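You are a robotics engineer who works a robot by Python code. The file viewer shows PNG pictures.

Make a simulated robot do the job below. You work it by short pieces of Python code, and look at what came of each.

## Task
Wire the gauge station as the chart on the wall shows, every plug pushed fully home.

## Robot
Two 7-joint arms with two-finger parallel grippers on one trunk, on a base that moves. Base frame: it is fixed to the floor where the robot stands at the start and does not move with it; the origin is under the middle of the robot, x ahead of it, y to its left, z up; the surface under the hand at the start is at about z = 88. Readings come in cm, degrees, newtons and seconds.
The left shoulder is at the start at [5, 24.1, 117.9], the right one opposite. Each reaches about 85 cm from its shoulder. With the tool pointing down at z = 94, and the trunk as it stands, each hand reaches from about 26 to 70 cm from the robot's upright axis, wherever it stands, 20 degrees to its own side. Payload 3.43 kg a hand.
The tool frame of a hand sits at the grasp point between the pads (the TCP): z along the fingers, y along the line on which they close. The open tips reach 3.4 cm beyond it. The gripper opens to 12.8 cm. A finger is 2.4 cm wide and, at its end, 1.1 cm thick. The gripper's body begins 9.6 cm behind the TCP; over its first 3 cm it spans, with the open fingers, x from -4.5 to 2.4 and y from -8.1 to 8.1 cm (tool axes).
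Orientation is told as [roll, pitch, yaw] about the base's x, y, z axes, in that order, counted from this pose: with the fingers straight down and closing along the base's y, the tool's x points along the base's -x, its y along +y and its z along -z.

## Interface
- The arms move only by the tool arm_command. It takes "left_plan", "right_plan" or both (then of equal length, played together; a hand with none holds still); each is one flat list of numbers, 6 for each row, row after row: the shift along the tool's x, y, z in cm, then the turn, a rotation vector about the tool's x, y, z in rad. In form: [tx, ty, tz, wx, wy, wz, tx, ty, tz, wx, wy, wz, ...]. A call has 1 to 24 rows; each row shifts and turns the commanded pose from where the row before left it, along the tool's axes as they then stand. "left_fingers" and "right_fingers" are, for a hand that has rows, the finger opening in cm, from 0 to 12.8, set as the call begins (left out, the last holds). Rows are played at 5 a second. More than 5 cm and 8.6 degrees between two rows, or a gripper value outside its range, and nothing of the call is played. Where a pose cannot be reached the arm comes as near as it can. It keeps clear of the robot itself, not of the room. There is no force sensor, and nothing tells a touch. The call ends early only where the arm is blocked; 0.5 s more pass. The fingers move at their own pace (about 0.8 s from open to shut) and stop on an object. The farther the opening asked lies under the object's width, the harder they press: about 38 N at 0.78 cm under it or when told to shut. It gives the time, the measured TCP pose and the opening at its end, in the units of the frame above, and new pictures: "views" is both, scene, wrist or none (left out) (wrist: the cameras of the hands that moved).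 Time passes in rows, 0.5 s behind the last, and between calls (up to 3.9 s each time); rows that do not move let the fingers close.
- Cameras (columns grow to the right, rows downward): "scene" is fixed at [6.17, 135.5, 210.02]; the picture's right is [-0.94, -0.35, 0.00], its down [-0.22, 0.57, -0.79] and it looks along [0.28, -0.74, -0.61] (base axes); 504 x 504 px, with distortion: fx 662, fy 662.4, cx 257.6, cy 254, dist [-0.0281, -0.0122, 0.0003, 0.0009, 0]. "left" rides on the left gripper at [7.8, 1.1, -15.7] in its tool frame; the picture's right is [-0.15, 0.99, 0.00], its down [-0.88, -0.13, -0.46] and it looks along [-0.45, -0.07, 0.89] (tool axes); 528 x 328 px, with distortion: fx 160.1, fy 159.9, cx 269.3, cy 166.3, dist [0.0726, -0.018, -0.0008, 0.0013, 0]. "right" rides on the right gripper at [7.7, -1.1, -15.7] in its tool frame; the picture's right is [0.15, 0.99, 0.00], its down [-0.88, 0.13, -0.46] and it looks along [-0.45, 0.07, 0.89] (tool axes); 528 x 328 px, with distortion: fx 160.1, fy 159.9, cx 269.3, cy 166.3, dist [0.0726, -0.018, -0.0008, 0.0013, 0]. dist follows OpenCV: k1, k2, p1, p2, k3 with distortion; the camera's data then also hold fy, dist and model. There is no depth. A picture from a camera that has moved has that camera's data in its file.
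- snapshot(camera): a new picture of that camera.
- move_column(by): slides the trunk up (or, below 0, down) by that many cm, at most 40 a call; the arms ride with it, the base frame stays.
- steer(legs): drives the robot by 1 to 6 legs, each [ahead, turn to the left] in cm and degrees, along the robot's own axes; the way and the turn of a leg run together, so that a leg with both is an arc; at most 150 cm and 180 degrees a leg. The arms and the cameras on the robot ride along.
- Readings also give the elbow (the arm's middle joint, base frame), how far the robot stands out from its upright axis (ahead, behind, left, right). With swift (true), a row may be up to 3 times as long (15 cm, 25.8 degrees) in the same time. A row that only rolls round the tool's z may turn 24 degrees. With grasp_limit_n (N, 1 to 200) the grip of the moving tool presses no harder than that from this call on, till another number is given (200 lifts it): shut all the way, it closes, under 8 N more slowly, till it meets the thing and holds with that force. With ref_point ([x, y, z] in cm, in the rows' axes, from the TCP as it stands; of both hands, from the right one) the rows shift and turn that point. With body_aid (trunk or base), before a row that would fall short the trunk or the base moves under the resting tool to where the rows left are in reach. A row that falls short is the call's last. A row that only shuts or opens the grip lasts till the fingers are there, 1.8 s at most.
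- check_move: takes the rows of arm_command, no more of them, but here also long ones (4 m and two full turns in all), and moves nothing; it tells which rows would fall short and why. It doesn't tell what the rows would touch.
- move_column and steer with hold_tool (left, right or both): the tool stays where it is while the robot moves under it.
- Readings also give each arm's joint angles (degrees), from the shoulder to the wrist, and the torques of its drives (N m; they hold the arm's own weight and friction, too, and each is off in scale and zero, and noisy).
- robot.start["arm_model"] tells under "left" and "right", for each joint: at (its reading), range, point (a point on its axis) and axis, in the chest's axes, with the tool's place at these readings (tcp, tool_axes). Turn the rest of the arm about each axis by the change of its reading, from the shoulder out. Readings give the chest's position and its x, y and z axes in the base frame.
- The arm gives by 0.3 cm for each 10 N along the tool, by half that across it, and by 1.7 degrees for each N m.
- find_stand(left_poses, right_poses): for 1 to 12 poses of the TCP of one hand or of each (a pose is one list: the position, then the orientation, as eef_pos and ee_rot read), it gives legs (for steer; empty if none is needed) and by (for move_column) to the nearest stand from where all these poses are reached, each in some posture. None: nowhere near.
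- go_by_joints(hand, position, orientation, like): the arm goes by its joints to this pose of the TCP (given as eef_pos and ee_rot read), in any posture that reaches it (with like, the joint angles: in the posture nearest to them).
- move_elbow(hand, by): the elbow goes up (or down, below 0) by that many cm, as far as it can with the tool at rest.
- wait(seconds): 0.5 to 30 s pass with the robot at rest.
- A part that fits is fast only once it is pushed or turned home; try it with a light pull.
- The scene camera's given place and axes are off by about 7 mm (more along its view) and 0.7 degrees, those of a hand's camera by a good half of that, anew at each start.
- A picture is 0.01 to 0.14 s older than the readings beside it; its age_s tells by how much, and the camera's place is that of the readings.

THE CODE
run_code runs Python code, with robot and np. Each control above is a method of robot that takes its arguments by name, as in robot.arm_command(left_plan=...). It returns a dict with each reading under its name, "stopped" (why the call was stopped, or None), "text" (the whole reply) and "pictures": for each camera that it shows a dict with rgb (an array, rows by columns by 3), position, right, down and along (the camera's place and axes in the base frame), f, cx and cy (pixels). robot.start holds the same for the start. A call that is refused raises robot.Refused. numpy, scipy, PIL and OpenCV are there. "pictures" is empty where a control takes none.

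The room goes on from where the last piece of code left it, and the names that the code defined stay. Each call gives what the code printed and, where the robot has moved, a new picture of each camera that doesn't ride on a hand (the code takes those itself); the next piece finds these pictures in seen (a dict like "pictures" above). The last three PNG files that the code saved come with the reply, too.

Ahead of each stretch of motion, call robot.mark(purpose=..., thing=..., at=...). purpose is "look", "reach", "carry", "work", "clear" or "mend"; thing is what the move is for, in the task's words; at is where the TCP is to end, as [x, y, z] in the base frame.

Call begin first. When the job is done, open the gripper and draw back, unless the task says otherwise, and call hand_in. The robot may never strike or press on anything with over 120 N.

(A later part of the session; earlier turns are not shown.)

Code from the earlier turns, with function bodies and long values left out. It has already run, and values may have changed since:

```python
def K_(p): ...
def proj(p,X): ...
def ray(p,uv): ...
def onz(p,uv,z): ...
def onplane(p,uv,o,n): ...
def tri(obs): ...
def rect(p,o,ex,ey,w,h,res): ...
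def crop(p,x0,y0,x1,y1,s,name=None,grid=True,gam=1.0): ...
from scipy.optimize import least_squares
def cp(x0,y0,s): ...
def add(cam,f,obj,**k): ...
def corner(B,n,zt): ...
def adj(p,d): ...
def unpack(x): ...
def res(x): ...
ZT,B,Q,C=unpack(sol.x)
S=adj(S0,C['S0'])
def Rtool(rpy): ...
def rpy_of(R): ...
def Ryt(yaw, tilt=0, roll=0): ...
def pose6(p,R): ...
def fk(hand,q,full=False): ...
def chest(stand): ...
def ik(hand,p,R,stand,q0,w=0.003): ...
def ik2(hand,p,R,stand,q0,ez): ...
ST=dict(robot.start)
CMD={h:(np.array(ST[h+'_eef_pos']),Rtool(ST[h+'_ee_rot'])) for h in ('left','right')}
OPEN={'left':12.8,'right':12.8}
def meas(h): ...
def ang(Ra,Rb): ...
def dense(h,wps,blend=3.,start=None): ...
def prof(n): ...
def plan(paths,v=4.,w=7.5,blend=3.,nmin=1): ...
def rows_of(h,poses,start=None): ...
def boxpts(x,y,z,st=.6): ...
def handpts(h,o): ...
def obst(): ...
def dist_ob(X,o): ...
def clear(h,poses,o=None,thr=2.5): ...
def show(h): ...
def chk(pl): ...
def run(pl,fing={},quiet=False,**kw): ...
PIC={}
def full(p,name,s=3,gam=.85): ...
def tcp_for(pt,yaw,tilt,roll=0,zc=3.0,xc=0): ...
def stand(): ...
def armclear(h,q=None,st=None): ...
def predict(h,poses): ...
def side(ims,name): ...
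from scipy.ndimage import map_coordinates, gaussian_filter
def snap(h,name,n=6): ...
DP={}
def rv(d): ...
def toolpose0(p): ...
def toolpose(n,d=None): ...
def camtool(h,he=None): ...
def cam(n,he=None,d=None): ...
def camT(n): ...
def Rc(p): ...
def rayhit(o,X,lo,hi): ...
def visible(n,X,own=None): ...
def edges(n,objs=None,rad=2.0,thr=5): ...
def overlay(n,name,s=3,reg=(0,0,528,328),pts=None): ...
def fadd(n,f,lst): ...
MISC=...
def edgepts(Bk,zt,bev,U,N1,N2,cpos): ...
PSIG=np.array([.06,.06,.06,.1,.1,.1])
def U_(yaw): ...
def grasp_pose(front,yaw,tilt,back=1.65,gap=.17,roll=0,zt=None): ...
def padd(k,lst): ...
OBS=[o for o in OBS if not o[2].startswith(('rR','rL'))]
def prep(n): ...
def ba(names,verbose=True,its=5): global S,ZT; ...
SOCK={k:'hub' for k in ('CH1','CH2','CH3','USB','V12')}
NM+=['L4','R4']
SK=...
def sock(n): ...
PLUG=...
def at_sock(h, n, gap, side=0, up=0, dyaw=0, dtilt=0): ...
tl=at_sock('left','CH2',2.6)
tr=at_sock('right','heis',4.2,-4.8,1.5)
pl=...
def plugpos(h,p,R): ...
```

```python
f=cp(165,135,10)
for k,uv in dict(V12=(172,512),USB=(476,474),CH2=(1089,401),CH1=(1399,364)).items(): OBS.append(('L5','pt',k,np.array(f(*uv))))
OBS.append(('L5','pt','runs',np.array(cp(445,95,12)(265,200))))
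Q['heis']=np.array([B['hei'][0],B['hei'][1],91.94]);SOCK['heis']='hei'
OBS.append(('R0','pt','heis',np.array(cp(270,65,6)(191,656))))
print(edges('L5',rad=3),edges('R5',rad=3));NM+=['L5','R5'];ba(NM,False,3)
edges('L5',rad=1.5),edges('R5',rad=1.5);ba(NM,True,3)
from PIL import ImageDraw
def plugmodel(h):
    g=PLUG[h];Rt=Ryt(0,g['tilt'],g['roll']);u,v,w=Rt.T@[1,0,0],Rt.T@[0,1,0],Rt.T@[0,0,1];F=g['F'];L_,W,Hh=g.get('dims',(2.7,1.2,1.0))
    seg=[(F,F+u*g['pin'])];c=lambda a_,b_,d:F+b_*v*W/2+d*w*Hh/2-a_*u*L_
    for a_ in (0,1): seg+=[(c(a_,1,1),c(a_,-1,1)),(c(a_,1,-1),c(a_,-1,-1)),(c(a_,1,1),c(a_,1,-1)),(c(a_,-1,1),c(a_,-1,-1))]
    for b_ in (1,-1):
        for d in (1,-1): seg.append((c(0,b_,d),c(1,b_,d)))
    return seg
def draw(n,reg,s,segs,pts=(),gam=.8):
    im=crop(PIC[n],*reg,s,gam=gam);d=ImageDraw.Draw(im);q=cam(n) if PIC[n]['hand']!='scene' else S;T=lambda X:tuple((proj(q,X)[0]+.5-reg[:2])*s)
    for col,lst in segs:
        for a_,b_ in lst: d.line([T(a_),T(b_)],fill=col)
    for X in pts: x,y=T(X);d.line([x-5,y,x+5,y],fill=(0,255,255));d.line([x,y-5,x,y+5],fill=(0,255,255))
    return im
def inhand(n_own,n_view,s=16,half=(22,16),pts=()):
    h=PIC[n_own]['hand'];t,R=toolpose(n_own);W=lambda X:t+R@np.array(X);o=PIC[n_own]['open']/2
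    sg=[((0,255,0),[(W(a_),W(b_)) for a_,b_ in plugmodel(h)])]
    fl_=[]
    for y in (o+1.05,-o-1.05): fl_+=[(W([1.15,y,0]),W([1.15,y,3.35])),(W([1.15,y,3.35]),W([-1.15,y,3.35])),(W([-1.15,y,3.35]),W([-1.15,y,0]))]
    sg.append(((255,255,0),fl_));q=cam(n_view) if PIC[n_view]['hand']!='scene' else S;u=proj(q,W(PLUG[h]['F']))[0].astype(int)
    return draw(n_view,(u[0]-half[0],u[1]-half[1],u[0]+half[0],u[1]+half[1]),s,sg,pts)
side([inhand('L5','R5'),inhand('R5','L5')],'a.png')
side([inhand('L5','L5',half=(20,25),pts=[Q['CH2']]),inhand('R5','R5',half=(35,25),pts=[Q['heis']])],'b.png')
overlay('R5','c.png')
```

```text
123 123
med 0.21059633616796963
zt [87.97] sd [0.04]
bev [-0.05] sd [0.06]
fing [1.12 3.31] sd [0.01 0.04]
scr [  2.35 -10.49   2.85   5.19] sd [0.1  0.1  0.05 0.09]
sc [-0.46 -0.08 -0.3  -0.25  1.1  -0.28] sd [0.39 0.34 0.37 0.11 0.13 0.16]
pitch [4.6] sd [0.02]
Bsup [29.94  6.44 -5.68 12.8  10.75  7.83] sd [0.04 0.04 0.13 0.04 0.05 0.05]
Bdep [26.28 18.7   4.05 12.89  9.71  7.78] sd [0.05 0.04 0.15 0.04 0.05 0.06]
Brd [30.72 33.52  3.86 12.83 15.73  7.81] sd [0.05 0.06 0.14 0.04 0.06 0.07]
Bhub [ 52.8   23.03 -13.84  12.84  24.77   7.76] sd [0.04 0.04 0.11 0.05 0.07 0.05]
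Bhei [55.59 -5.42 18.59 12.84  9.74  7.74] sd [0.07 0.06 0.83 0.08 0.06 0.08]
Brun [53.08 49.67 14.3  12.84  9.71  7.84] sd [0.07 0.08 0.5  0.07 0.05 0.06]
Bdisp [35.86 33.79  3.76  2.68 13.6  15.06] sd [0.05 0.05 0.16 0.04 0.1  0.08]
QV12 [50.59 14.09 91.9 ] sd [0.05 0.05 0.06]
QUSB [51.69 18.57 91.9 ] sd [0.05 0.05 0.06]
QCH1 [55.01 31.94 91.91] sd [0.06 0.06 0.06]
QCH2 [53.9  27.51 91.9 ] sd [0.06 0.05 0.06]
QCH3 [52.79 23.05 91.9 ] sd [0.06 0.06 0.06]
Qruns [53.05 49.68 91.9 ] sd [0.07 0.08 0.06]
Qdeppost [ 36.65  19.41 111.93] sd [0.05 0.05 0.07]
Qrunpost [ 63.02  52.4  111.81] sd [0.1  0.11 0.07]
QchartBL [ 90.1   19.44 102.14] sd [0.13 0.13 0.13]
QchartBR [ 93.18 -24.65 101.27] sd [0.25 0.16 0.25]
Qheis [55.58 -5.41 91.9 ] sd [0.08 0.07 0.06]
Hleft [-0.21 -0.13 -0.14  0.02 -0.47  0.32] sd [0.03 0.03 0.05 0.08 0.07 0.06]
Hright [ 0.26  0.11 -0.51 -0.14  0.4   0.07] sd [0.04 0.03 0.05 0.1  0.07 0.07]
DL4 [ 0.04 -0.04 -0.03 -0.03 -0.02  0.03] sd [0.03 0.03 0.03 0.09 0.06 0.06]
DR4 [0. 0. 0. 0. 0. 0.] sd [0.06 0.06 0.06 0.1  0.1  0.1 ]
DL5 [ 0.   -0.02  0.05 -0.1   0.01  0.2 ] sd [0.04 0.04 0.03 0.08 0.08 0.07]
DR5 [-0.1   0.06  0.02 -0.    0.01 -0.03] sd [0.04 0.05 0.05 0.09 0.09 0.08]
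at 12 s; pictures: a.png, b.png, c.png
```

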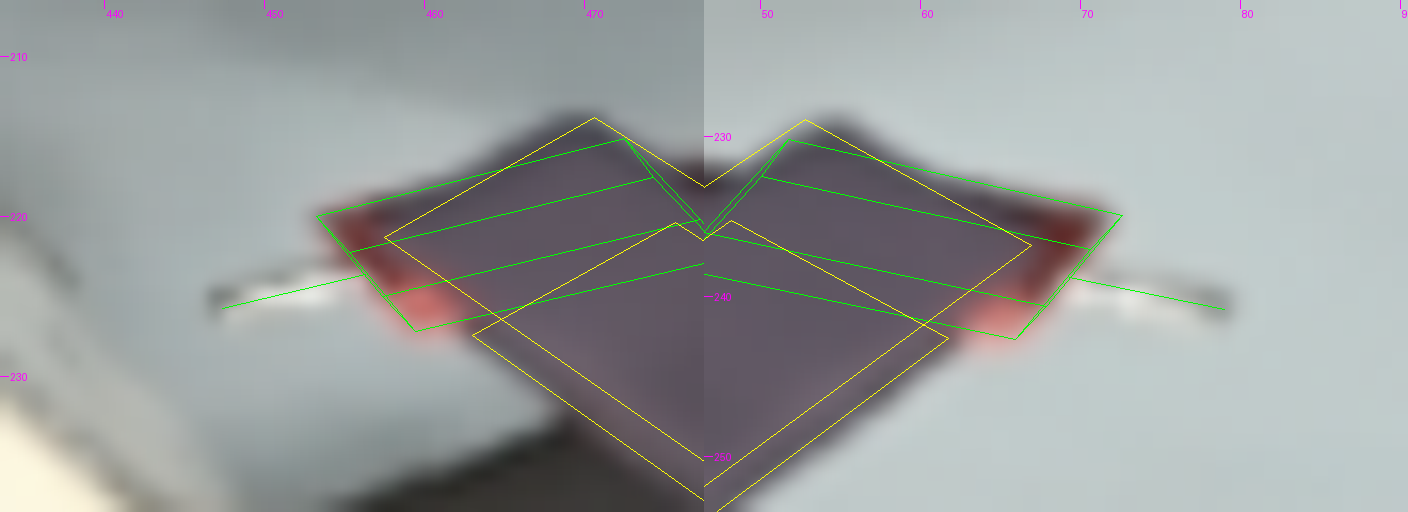

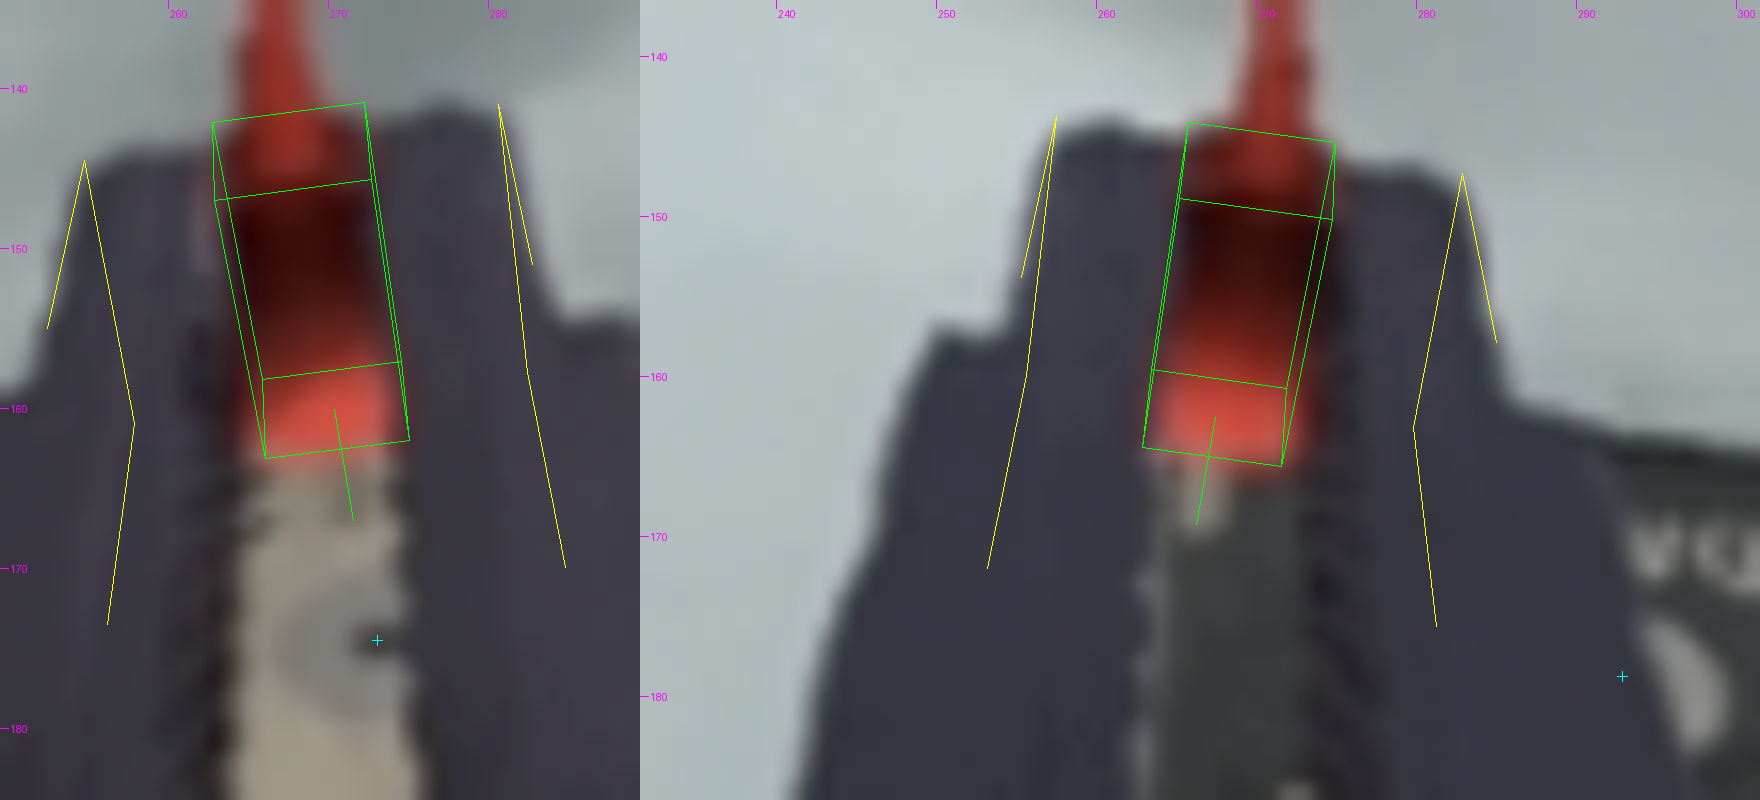

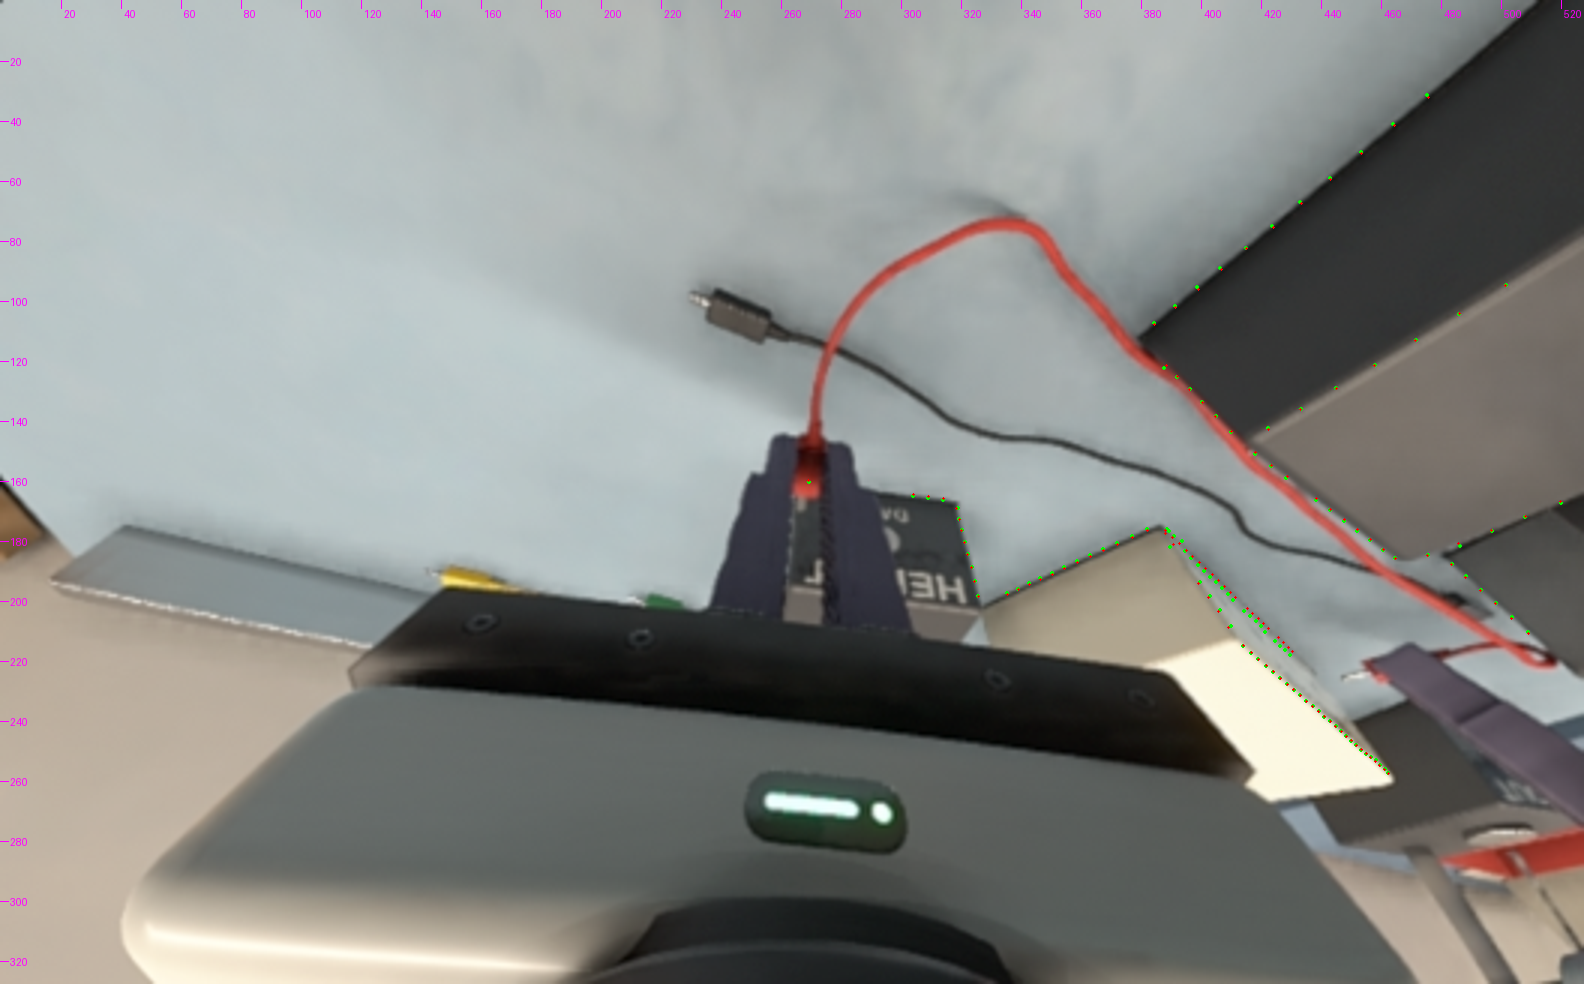

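```python
PLUG['left']['F']=np.array([-1.50,0,3.77]);PLUG['right']['F']=np.array([-1.57,0.02,3.80])
def offs(n,sk):
    h=PIC[n]['hand'];t,R=toolpose(n);p,yaw=sock(sk);g=PLUG[h];u=R@Ryt(0,g['tilt'],g['roll']).T@[1,0,0]
    F=t+R@g['F'];tip=F+u*g['pin'];M=np.array([U_(yaw),U_(yaw+90),[0,0,1]])
    print(n,sk,'shoulder (along,left,up)',M@(F-p),'tip',M@(tip-p),'est-cmd',M@(F-(PIC[n]['cmd'][0]+PIC[n]['cmd'][1]@g['F'])))
    return M@(F-p),M@(tip-p)
def fix(n):
    # command minus true place of the plug's shoulder at that picture
    h=PIC[n]['hand'];t,R=toolpose(n);c,Rc_=PIC[n]['cmd'];F=PLUG[h]['F'];return (c+Rc_@F)-(t+R@F)
def jac(h):
    o,Rb=chest(stand());q=np.array(ST[h+'_joint angles']);p0=fk(h,q)[0];return np.array([Rb@(fk(h,q+np.eye(7)[i]*.1)[0]-p0)/np.radians(.1)/100 for i in range(7)])
def force(h,tq0):
    J=jac(h);d=np.array(ST[h+'_joint torques'])-tq0;return np.linalg.lstsq(J,d,rcond=None)[0]
offs('L5','CH2');offs('R5','heis')
TQ={h:np.array(ST[h+'_joint torques']) for h in CMD}
cl=fix('L5');cr=fix('R5')
def sh(pose,c): return pose[0]+c,pose[1]
pl=plan({'left':[sh(at_sock('left','CH2',1.9),cl),sh(at_sock('left','CH2',.95),cl)],'right':[sh(at_sock('right','heis',3.3,-.8,.2),cr),sh(at_sock('right','heis',2.1),cr)]},v=1.5,blend=.4,nmin=6);chk(pl)
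robot.mark(purpose='work',thing='red plug into HUB CH 2',at=list(map(float,pl['left'][-1][0])))
run(pl);print('force',force('left',TQ['left']))
snap('left','L6');snap('right','R6')
print(edges('L6',rad=2),edges('R6',rad=2));NM+=['L6','R6'];ba(NM,['Bhub','Bhei','DL6','DR6'],3)
offs('L6','CH2');offs('R6','heis')
side([inhand('L6','L6',half=(20,25),pts=[Q['CH2']]),inhand('R6','R6',half=(35,25),pts=[Q['heis']])],'b.png')
side([inhand('L6','R6',pts=[Q['CH2']]),inhand('R6','L6',pts=[Q['heis']])],'a.png')
```

```text
L5 CH2 shoulder (along,left,up) [-2.87 -0.03  0.05] tip [-1.54 -0.03  0.05] est-cmd [-0.25  0.04  0.01]
R5 heis shoulder (along,left,up) [-4.23 -4.69  1.59] tip [-2.9  -4.69  1.59] est-cmd [-0.07  0.09  0.05]
rows 6
every row is in reach
left {('finger', 'hub'): (1.09, 5)}
right {}
left [50.6  28.38 95.08] [  0.1 -16.9 -13.9] err [-0.15  0.14  0.02] [ 0.12  0.07 -0.03] open 1.16 q [101.4, 60.1, -105.2, 107.1, 84.5, -69.4, 34.3] elb [21.82, 50.05, 121.0] chest z 118.14
right [51.27 -7.02 94.95] [ -0.1 -17.1  18.5] err [ 0.06 -0.03 -0.08] [-0.06 -0.13 -0.12] open 1.2 q [96.8, 27.4, -99.3, 99.4, -99.1, 73.0, -124.4] elb [33.3, -36.55, 120.77] chest z 118.14
force [ 3.38 -1.28 -2.08]
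149 101
med 0.2169622151462106
Bhub [ 52.83  23.02 -13.89  12.85  24.74   7.76] sd [0.04 0.03 0.1  0.04 0.06 0.05]
Bhei [55.68 -5.35 18.76 12.85  9.7   7.74] sd [0.06 0.05 0.54 0.08 0.05 0.08]
DL6 [-0.05  0.02  0.04 -0.01 -0.   -0.14] sd [0.03 0.04 0.03 0.07 0.08 0.06]
DR6 [-0.05  0.    0.06  0.    0.03 -0.  ] sd [0.03 0.04 0.05 0.1  0.09 0.07]
L6 CH2 shoulder (along,left,up) [-0.99 -0.02  0.05] tip [ 0.34 -0.02  0.04] est-cmd [-0.26  0.02  0.06]
R6 heis shoulder (along,left,up) [-2.13 -0.12 -0.02] tip [-0.8  -0.13 -0.02] est-cmd [-0.   -0.01  0.02]
at 14 s; pictures: scene, b.png, a.png
```

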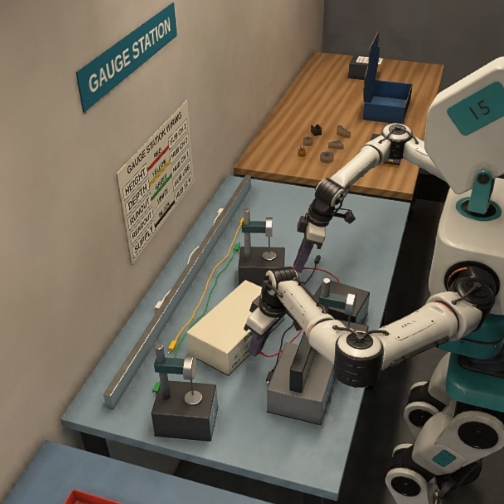

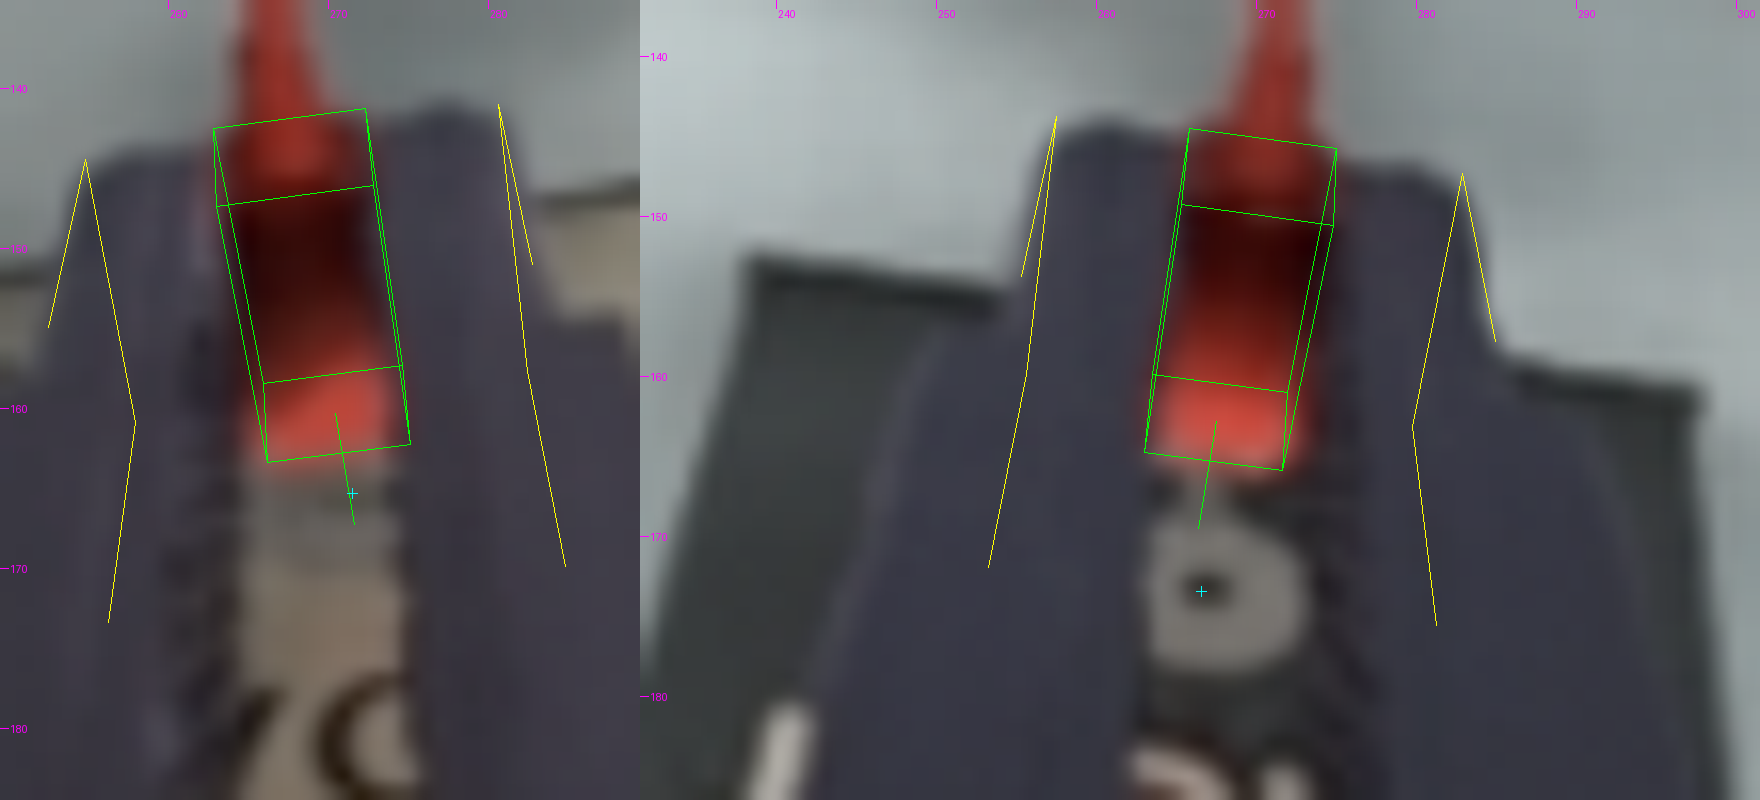

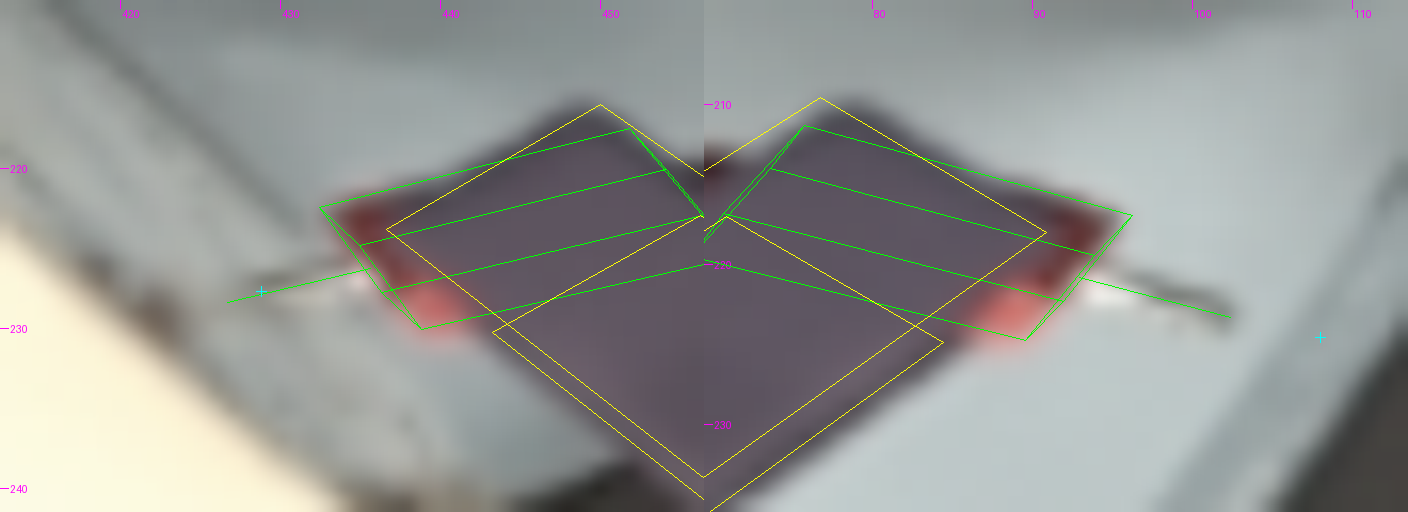

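```python
u=proj(cam('R6'),PIC['R6']['tcp'][0]+toolpose('R6')[1]@PLUG['right']['F'])[0]
def darkspot(n,uv,r=2.5,dark=True):
    im=PIC[n]['f32'].mean(2);uv=np.array(uv,float)
    for _ in range(4):
        g=np.arange(-r,r+.01,.25);X,Y=np.meshgrid(g,g);m=X**2+Y**2<=r*r
        v=map_coordinates(im,[Y+uv[1],X+uv[0]],order=3);w=np.clip(v[m].min()*.45+np.percentile(v[m],85)*.55-v,0,None)*m
        uv=uv+[(w*X).sum()/w.sum(),(w*Y).sum()/w.sum()]
    return uv
uv0=proj(cam('R6'),Q['heis'])[0];uv=darkspot('R6',uv0);print(uv0,uv)
OBS.append(('R6','pt','heis',uv));ba(NM,['Bhei','Qheis'],2);offs('R6','heis')
cl=fix('L6');cr=fix('R6');TQ['right']=np.array(ST['right_joint torques'])
pl=plan({'left':[sh(at_sock('left','CH2',-.15),cl)],'right':[sh(at_sock('right','heis',1.7),cr),sh(at_sock('right','heis',.95),cr)]},v=.4,blend=.2,nmin=4)
robot.mark(purpose='work',thing='red plugs into HUB CH 2 and HEIGHT',at=list(map(float,pl['left'][-1][0])))
run(pl);print('force',force('left',TQ['left']),force('right',TQ['right']))
snap('left','L7');snap('right','R7')
def local(n,objs=None,rad=2,its=2):
    # refine only this picture's pose against the model
    DP[n]=np.zeros(6)
    for r_ in [rad]+[1.5]*(its-1):
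        edges(n,objs,r_);PR=prep(n);po=[(Q[k],uv) for m,o,k,uv in OBS if m==n and o=='pt']
        def f(d):
            q=cam(n,None,d);r=[((proj(q,edgepts(B[o],ZT,MISC['bev'][0],U,N1,N2,q['position']))-uv)*nr).sum(1)/sg for o,(U,N1,N2,uv,nr,sg) in PR.items()]
            r+=[(proj(q,X)[0]-uv)/.3 for X,uv in po];r=np.concatenate(r) if r else np.zeros(0)
            return np.concatenate([np.sign(r)*1.2*np.sqrt(np.log1p((r/1.2)**2)),d/PSIG])
        DP[n]=least_squares(f,DP[n],diff_step=None,x_scale=.1).x
    q=cam(n);print(n,'DP',DP[n],{o:(len(uv),round(float(np.median(np.abs(((proj(q,edgepts(B[o],ZT,MISC['bev'][0],U,N1,N2,q['position']))-uv)*nr).sum(1)))),2)) for o,(U,N1,N2,uv,nr,sg) in PR.items()})
local('L7');local('R7');offs('L7','CH2');offs('R7','heis')
side([inhand('L7','L7',half=(20,25),pts=[Q['CH2']]),inhand('R7','R7',half=(35,25),pts=[Q['heis']])],'b.png')
side([inhand('L7','R7',pts=[Q['CH2']]),inhand('R7','L7',pts=[Q['heis']])],'a.png')
```

```text
[266.58 173.48] [266.92 173.32]
med 0.23458900937470342
Bhei [55.67 -5.35 18.66 12.85  9.71  7.74] sd [0.05 0.04 0.54 0.08 0.05 0.08]
Qheis [55.64 -5.33 91.9 ] sd [0.06 0.05 0.05]
R6 heis shoulder (along,left,up) [-2.11 -0.15 -0.01] tip [-0.78 -0.16 -0.01] est-cmd [-0.   -0.02  0.03]
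left [51.41 27.99 95.05] [  0.  -16.4 -14.1] err [-0.46  0.    0.04] [ 0.15  0.58 -0.22] open 1.16 q [101.0, 58.3, -104.7, 104.5, 85.4, -69.6, 33.2] elb [22.81, 49.41, 120.96] chest z 118.02
right [52.19 -6.38 95.17] [  0.  -16.9  18.6] err [-0.08  0.09  0.13] [-0.03  0.09 -0.06] open 1.2 q [96.4, 25.9, -99.1, 96.3, -98.6, 72.8, -126.2] elb [33.44, -36.01, 120.77] chest z 118.02
force [ 8.03 -1.48 -1.29] [ 2.62 -0.26 -1.12]
L7 DP [-0.06  0.07  0.05  0.06  0.05 -0.05] {'sup': (20, 0.3), 'dep': (22, 0.19), 'rd': (13, 0.37), 'hub': (50, 0.16), 'hei': (15, 0.36), 'run': (42, 0.25)}
R7 DP [-0.05 -0.06 -0.02 -0.04 -0.02 -0.08] {'sup': (37, 0.17), 'rd': (11, 0.56), 'hub': (74, 0.64), 'hei': (11, 0.21)}
L7 CH2 shoulder (along,left,up) [-0.18 -0.07  0.06] tip [ 1.14 -0.07  0.05] est-cmd [-0.6  -0.05  0.12]
R7 heis shoulder (along,left,up) [-1.08  0.02  0.03] tip [0.25 0.02 0.03] est-cmd [-0.13 -0.    0.06]
at 16 s; pictures: scene, b.png, a.png
```

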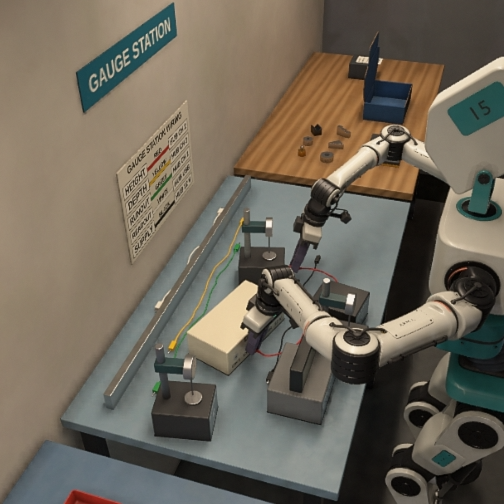

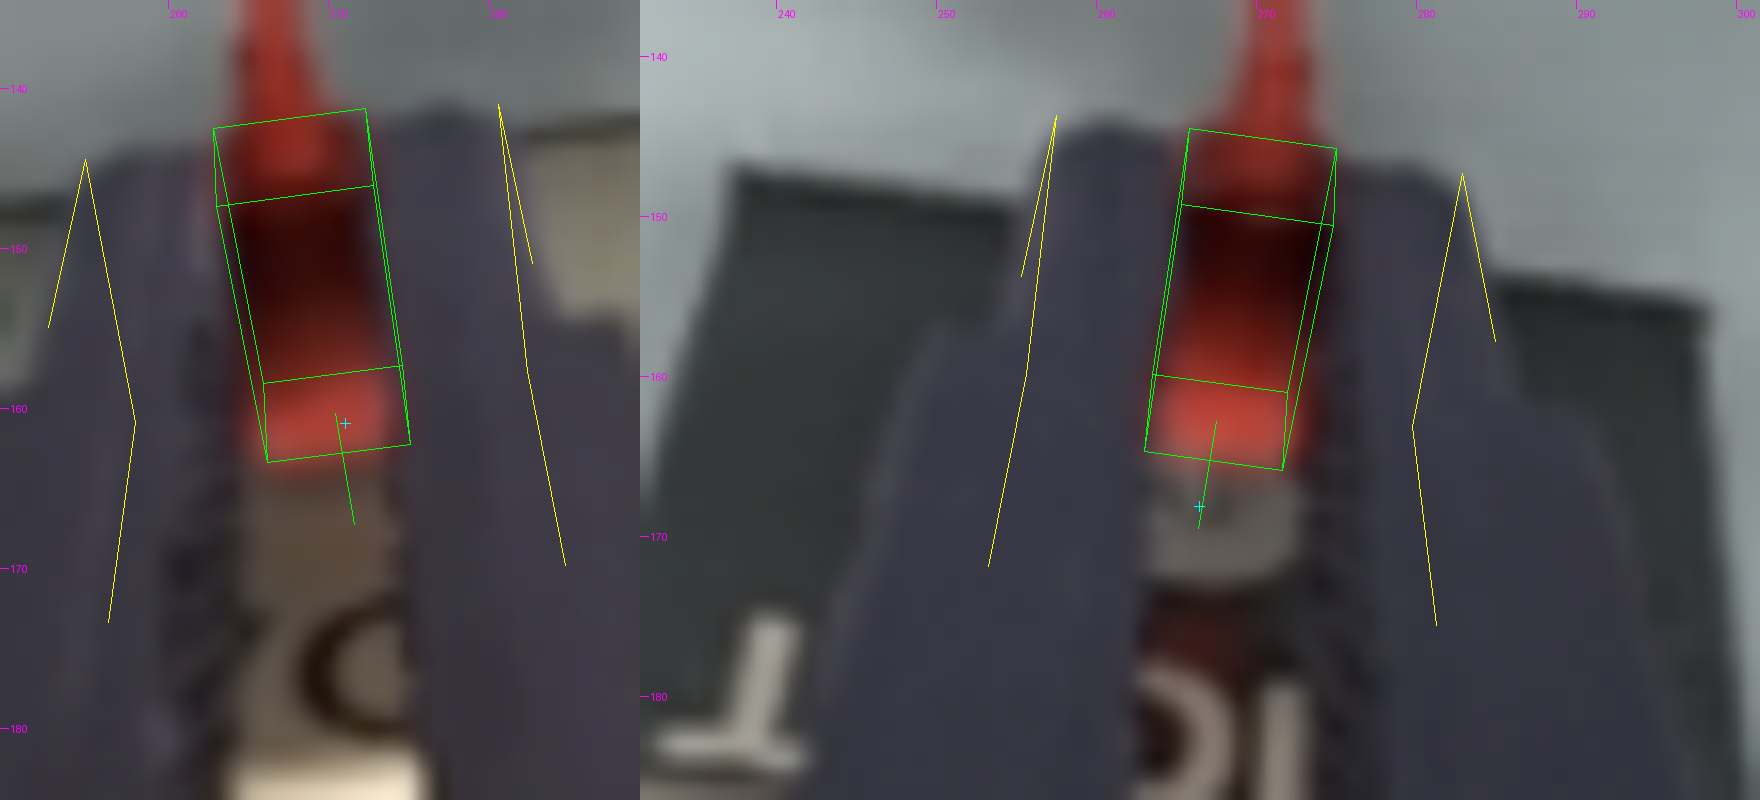

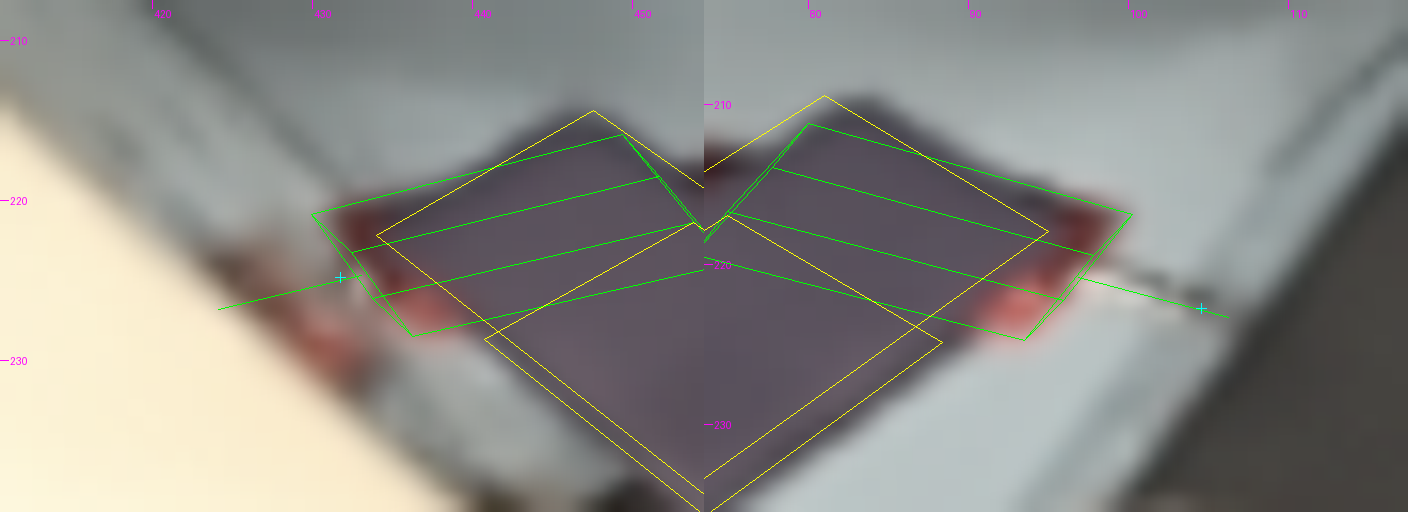

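```python
pl=plan({'left':[sh(at_sock('left','CH2',-.6),cl)],'right':[sh(at_sock('right','heis',-.5),cr)]},v=.45,blend=.2,nmin=4)
robot.mark(purpose='work',thing='red plugs into HUB CH 2 and HEIGHT',at=list(map(float,pl['left'][-1][0])))
run(pl);print('force',force('left',TQ['left']),force('right',TQ['right']))
snap('left','L8');snap('right','R8')
local('L8');local('R8');offs('L8','CH2');offs('R8','heis')
side([inhand('L8','L8',half=(20,25),pts=[Q['CH2']]),inhand('R8','R8',half=(35,25),pts=[Q['heis']])],'b.png')
side([inhand('L8','R8',pts=[Q['CH2']]),inhand('R8','L8',pts=[Q['heis']])],'a.png')
```

```text
left [51.61 28.24 95.08] [  0.1 -16.1 -14. ] err [-0.7   0.36  0.07] [ 0.31  0.85 -0.09] open 1.16 q [100.8, 57.8, -104.7, 103.8, 85.6, -69.7, 33.1] elb [22.91, 49.56, 120.94] chest z 118.03
right [53.24 -6.18 95.13] [ -0.1 -16.4  18.7] err [-0.4  -0.17  0.09] [-0.28  0.54  0.01] open 1.2 q [96.1, 24.2, -98.8, 92.4, -97.4, 73.1, -128.6] elb [34.07, -34.86, 120.71] chest z 118.03
force [ 8.76 -1.82  0.51] [ 9.36  2.75 -1.58]
L8 DP [-0.05 -0.04  0.03  0.   -0.03 -0.17] {'sup': (19, 0.08), 'dep': (19, 0.45), 'rd': (17, 0.31), 'hub': (52, 0.12), 'hei': (16, 0.59), 'run': (45, 0.26)}
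R8 DP [-0.11 -0.05  0.03 -0.01  0.01 -0.02] {'sup': (42, 0.25), 'rd': (9, 0.39), 'hub': (81, 0.5), 'hei': (17, 0.26)}
L8 CH2 shoulder (along,left,up) [-0.02 -0.    0.04] tip [ 1.31 -0.01  0.02] est-cmd [-0.88  0.02  0.1 ]
R8 heis shoulder (along,left,up) [-0.06  0.03  0.06] tip [1.27 0.03 0.04] est-cmd [-0.56  0.    0.09]
at 17 s; pictures: scene, b.png, a.png
```

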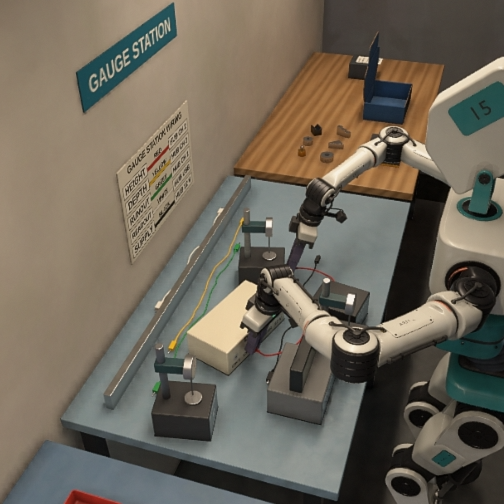

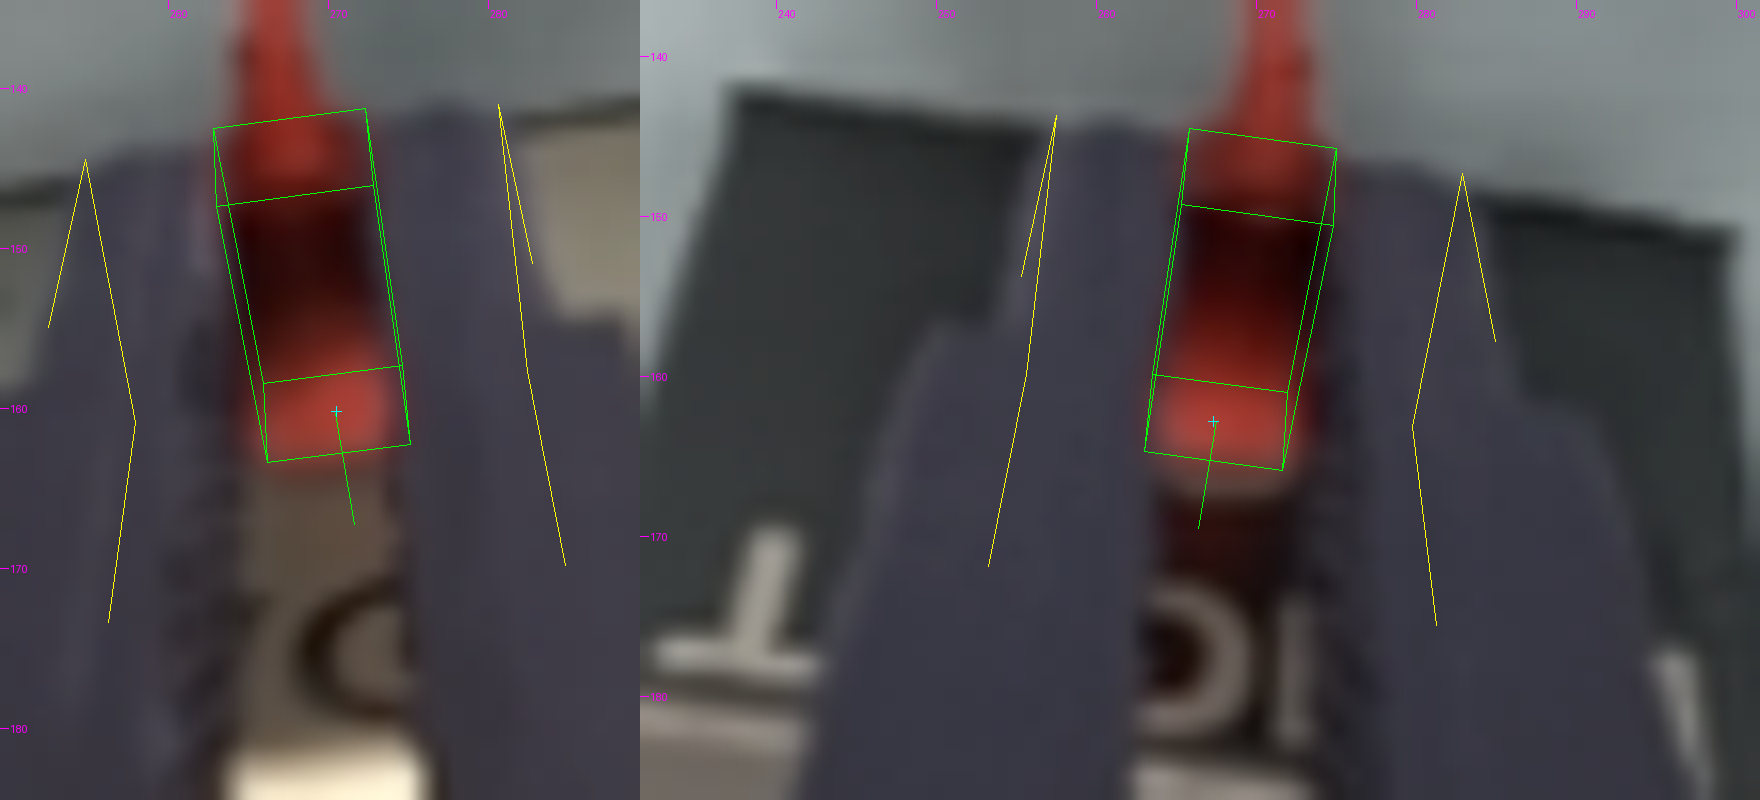

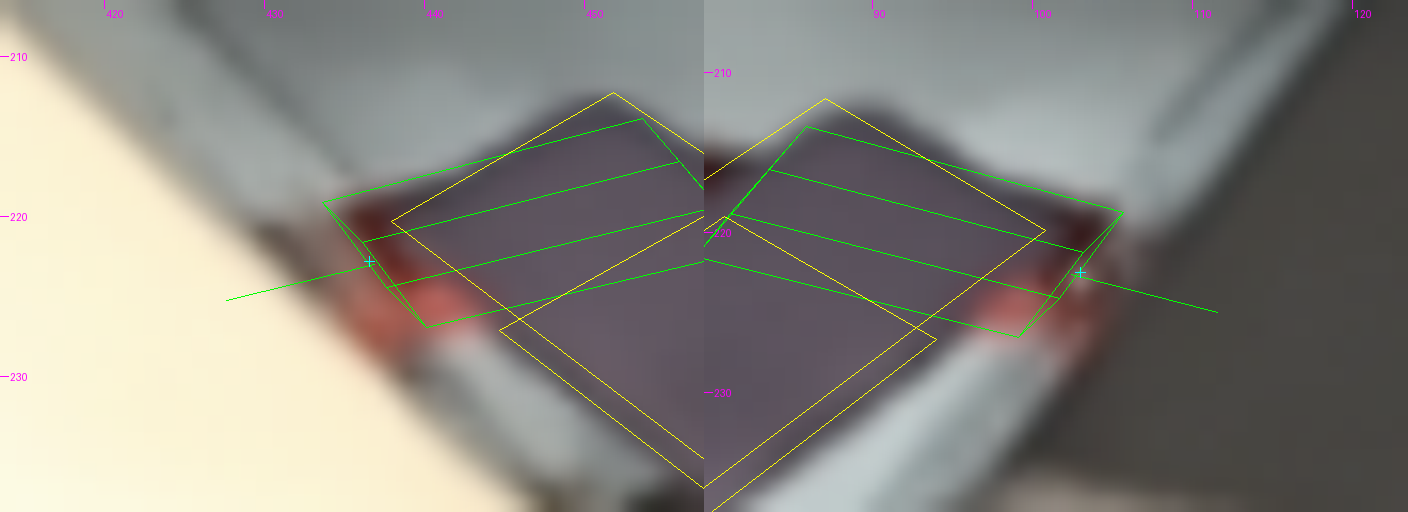

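```python
pl=plan({'left':[sh(at_sock('left','CH2',-1.15),cl)],'right':[sh(at_sock('right','heis',-1.1),cr)]},v=.45,blend=.2,nmin=3)
run(pl);print('force',force('left',TQ['left']),force('right',TQ['right']))
snap('left','L9');snap('right','R9')
local('L9');local('R9');offs('L9','CH2');offs('R9','heis')
side([inhand('L9','L9',half=(20,25),pts=[Q['CH2']]),inhand('R9','R9',half=(35,25),pts=[Q['heis']])],'b.png')
side([inhand('L9','R9',pts=[Q['CH2']]),inhand('R9','L9',pts=[Q['heis']])],'a.png')
print(ST['text'])
```

```text
left [51.62 28.22 95.1 ] [  0.3 -15.9 -14. ] err [-1.22  0.47  0.09] [ 0.54  1.   -0.04] open 1.16 q [100.6, 57.1, -104.6, 102.9, 85.7, -70.1, 32.9] elb [23.06, 48.96, 121.04] chest z 118.02
right [53.28 -6.16 95.15] [ -0.2 -16.1  18.8] err [-0.93 -0.35  0.11] [-0.47  0.79  0.08] open 1.2 q [95.9, 23.7, -98.8, 91.3, -96.9, 73.3, -129.3] elb [33.85, -34.53, 120.87] chest z 118.02
force [21.51 -5.71 -3.97] [17.72  6.83 -1.72]
L9 DP [-0.14 -0.03 -0.   -0.04 -0.04 -0.17] {'sup': (15, 0.32), 'dep': (13, 0.31), 'rd': (18, 0.34), 'hub': (47, 0.11), 'hei': (15, 0.59), 'run': (46, 0.28)}
R9 DP [-0.14 -0.01  0.05  0.01 -0.01 -0.1 ] {'sup': (37, 0.22), 'rd': (9, 0.54), 'hub': (82, 0.56), 'hei': (17, 0.24)}
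L9 CH2 shoulder (along,left,up) [0.01 0.01 0.02] tip [ 1.34  0.01 -0.  ] est-cmd [-1.4   0.03  0.08]
R9 heis shoulder (along,left,up) [0.01 0.01 0.06] tip [1.34 0.01 0.03] est-cmd [-1.09 -0.01  0.09]
t: 18.0
left_eef_pos: [51.62, 28.22, 95.1]
left_ee_rot: [0.3, -15.9, -14.0]
left_opening: 1.16
left_joint angles: [100.6, 57.1, -104.6, 102.9, 85.7, -70.1, 32.9]
left_joint torques: [16.61, -4.57, 12.65, -5.18, -2.15, 3.67, -0.06]
left_elbow: [23.06, 48.96, 121.04]
right_eef_pos: [53.28, -6.16, 95.15]
right_ee_rot: [-0.2, -16.1, 18.8]
right_opening: 1.2
right_joint angles: [95.9, 23.7, -98.8, 91.3, -96.9, 73.3, -129.3]
right_joint torques: [17.18, -0.29, 9.04, -4.31, -3.19, -2.79, -0.03]
right_elbow: [33.85, -34.53, 120.87]
left joints allow a turn about the tool's z of: [200.0, -140.0]
right joints allow a turn about the tool's z of: [330.0, -40.0]
trunk travel left (down, up): [-35.0, 5.1]
robot x, y, heading: [-0.43, 0.22, -0.3]
stands out: [55.8, 28.0, 55.8, 41.1]
chest position: [-0.43, -0.02, 118.02]
chest axes: [[1.0, 0.0002, 0.0047], [-0.0002, 1.0, 0.0003], [-0.0047, -0.0003, 1.0]]
at 18 s; pictures: scene, b.png, a.png
```

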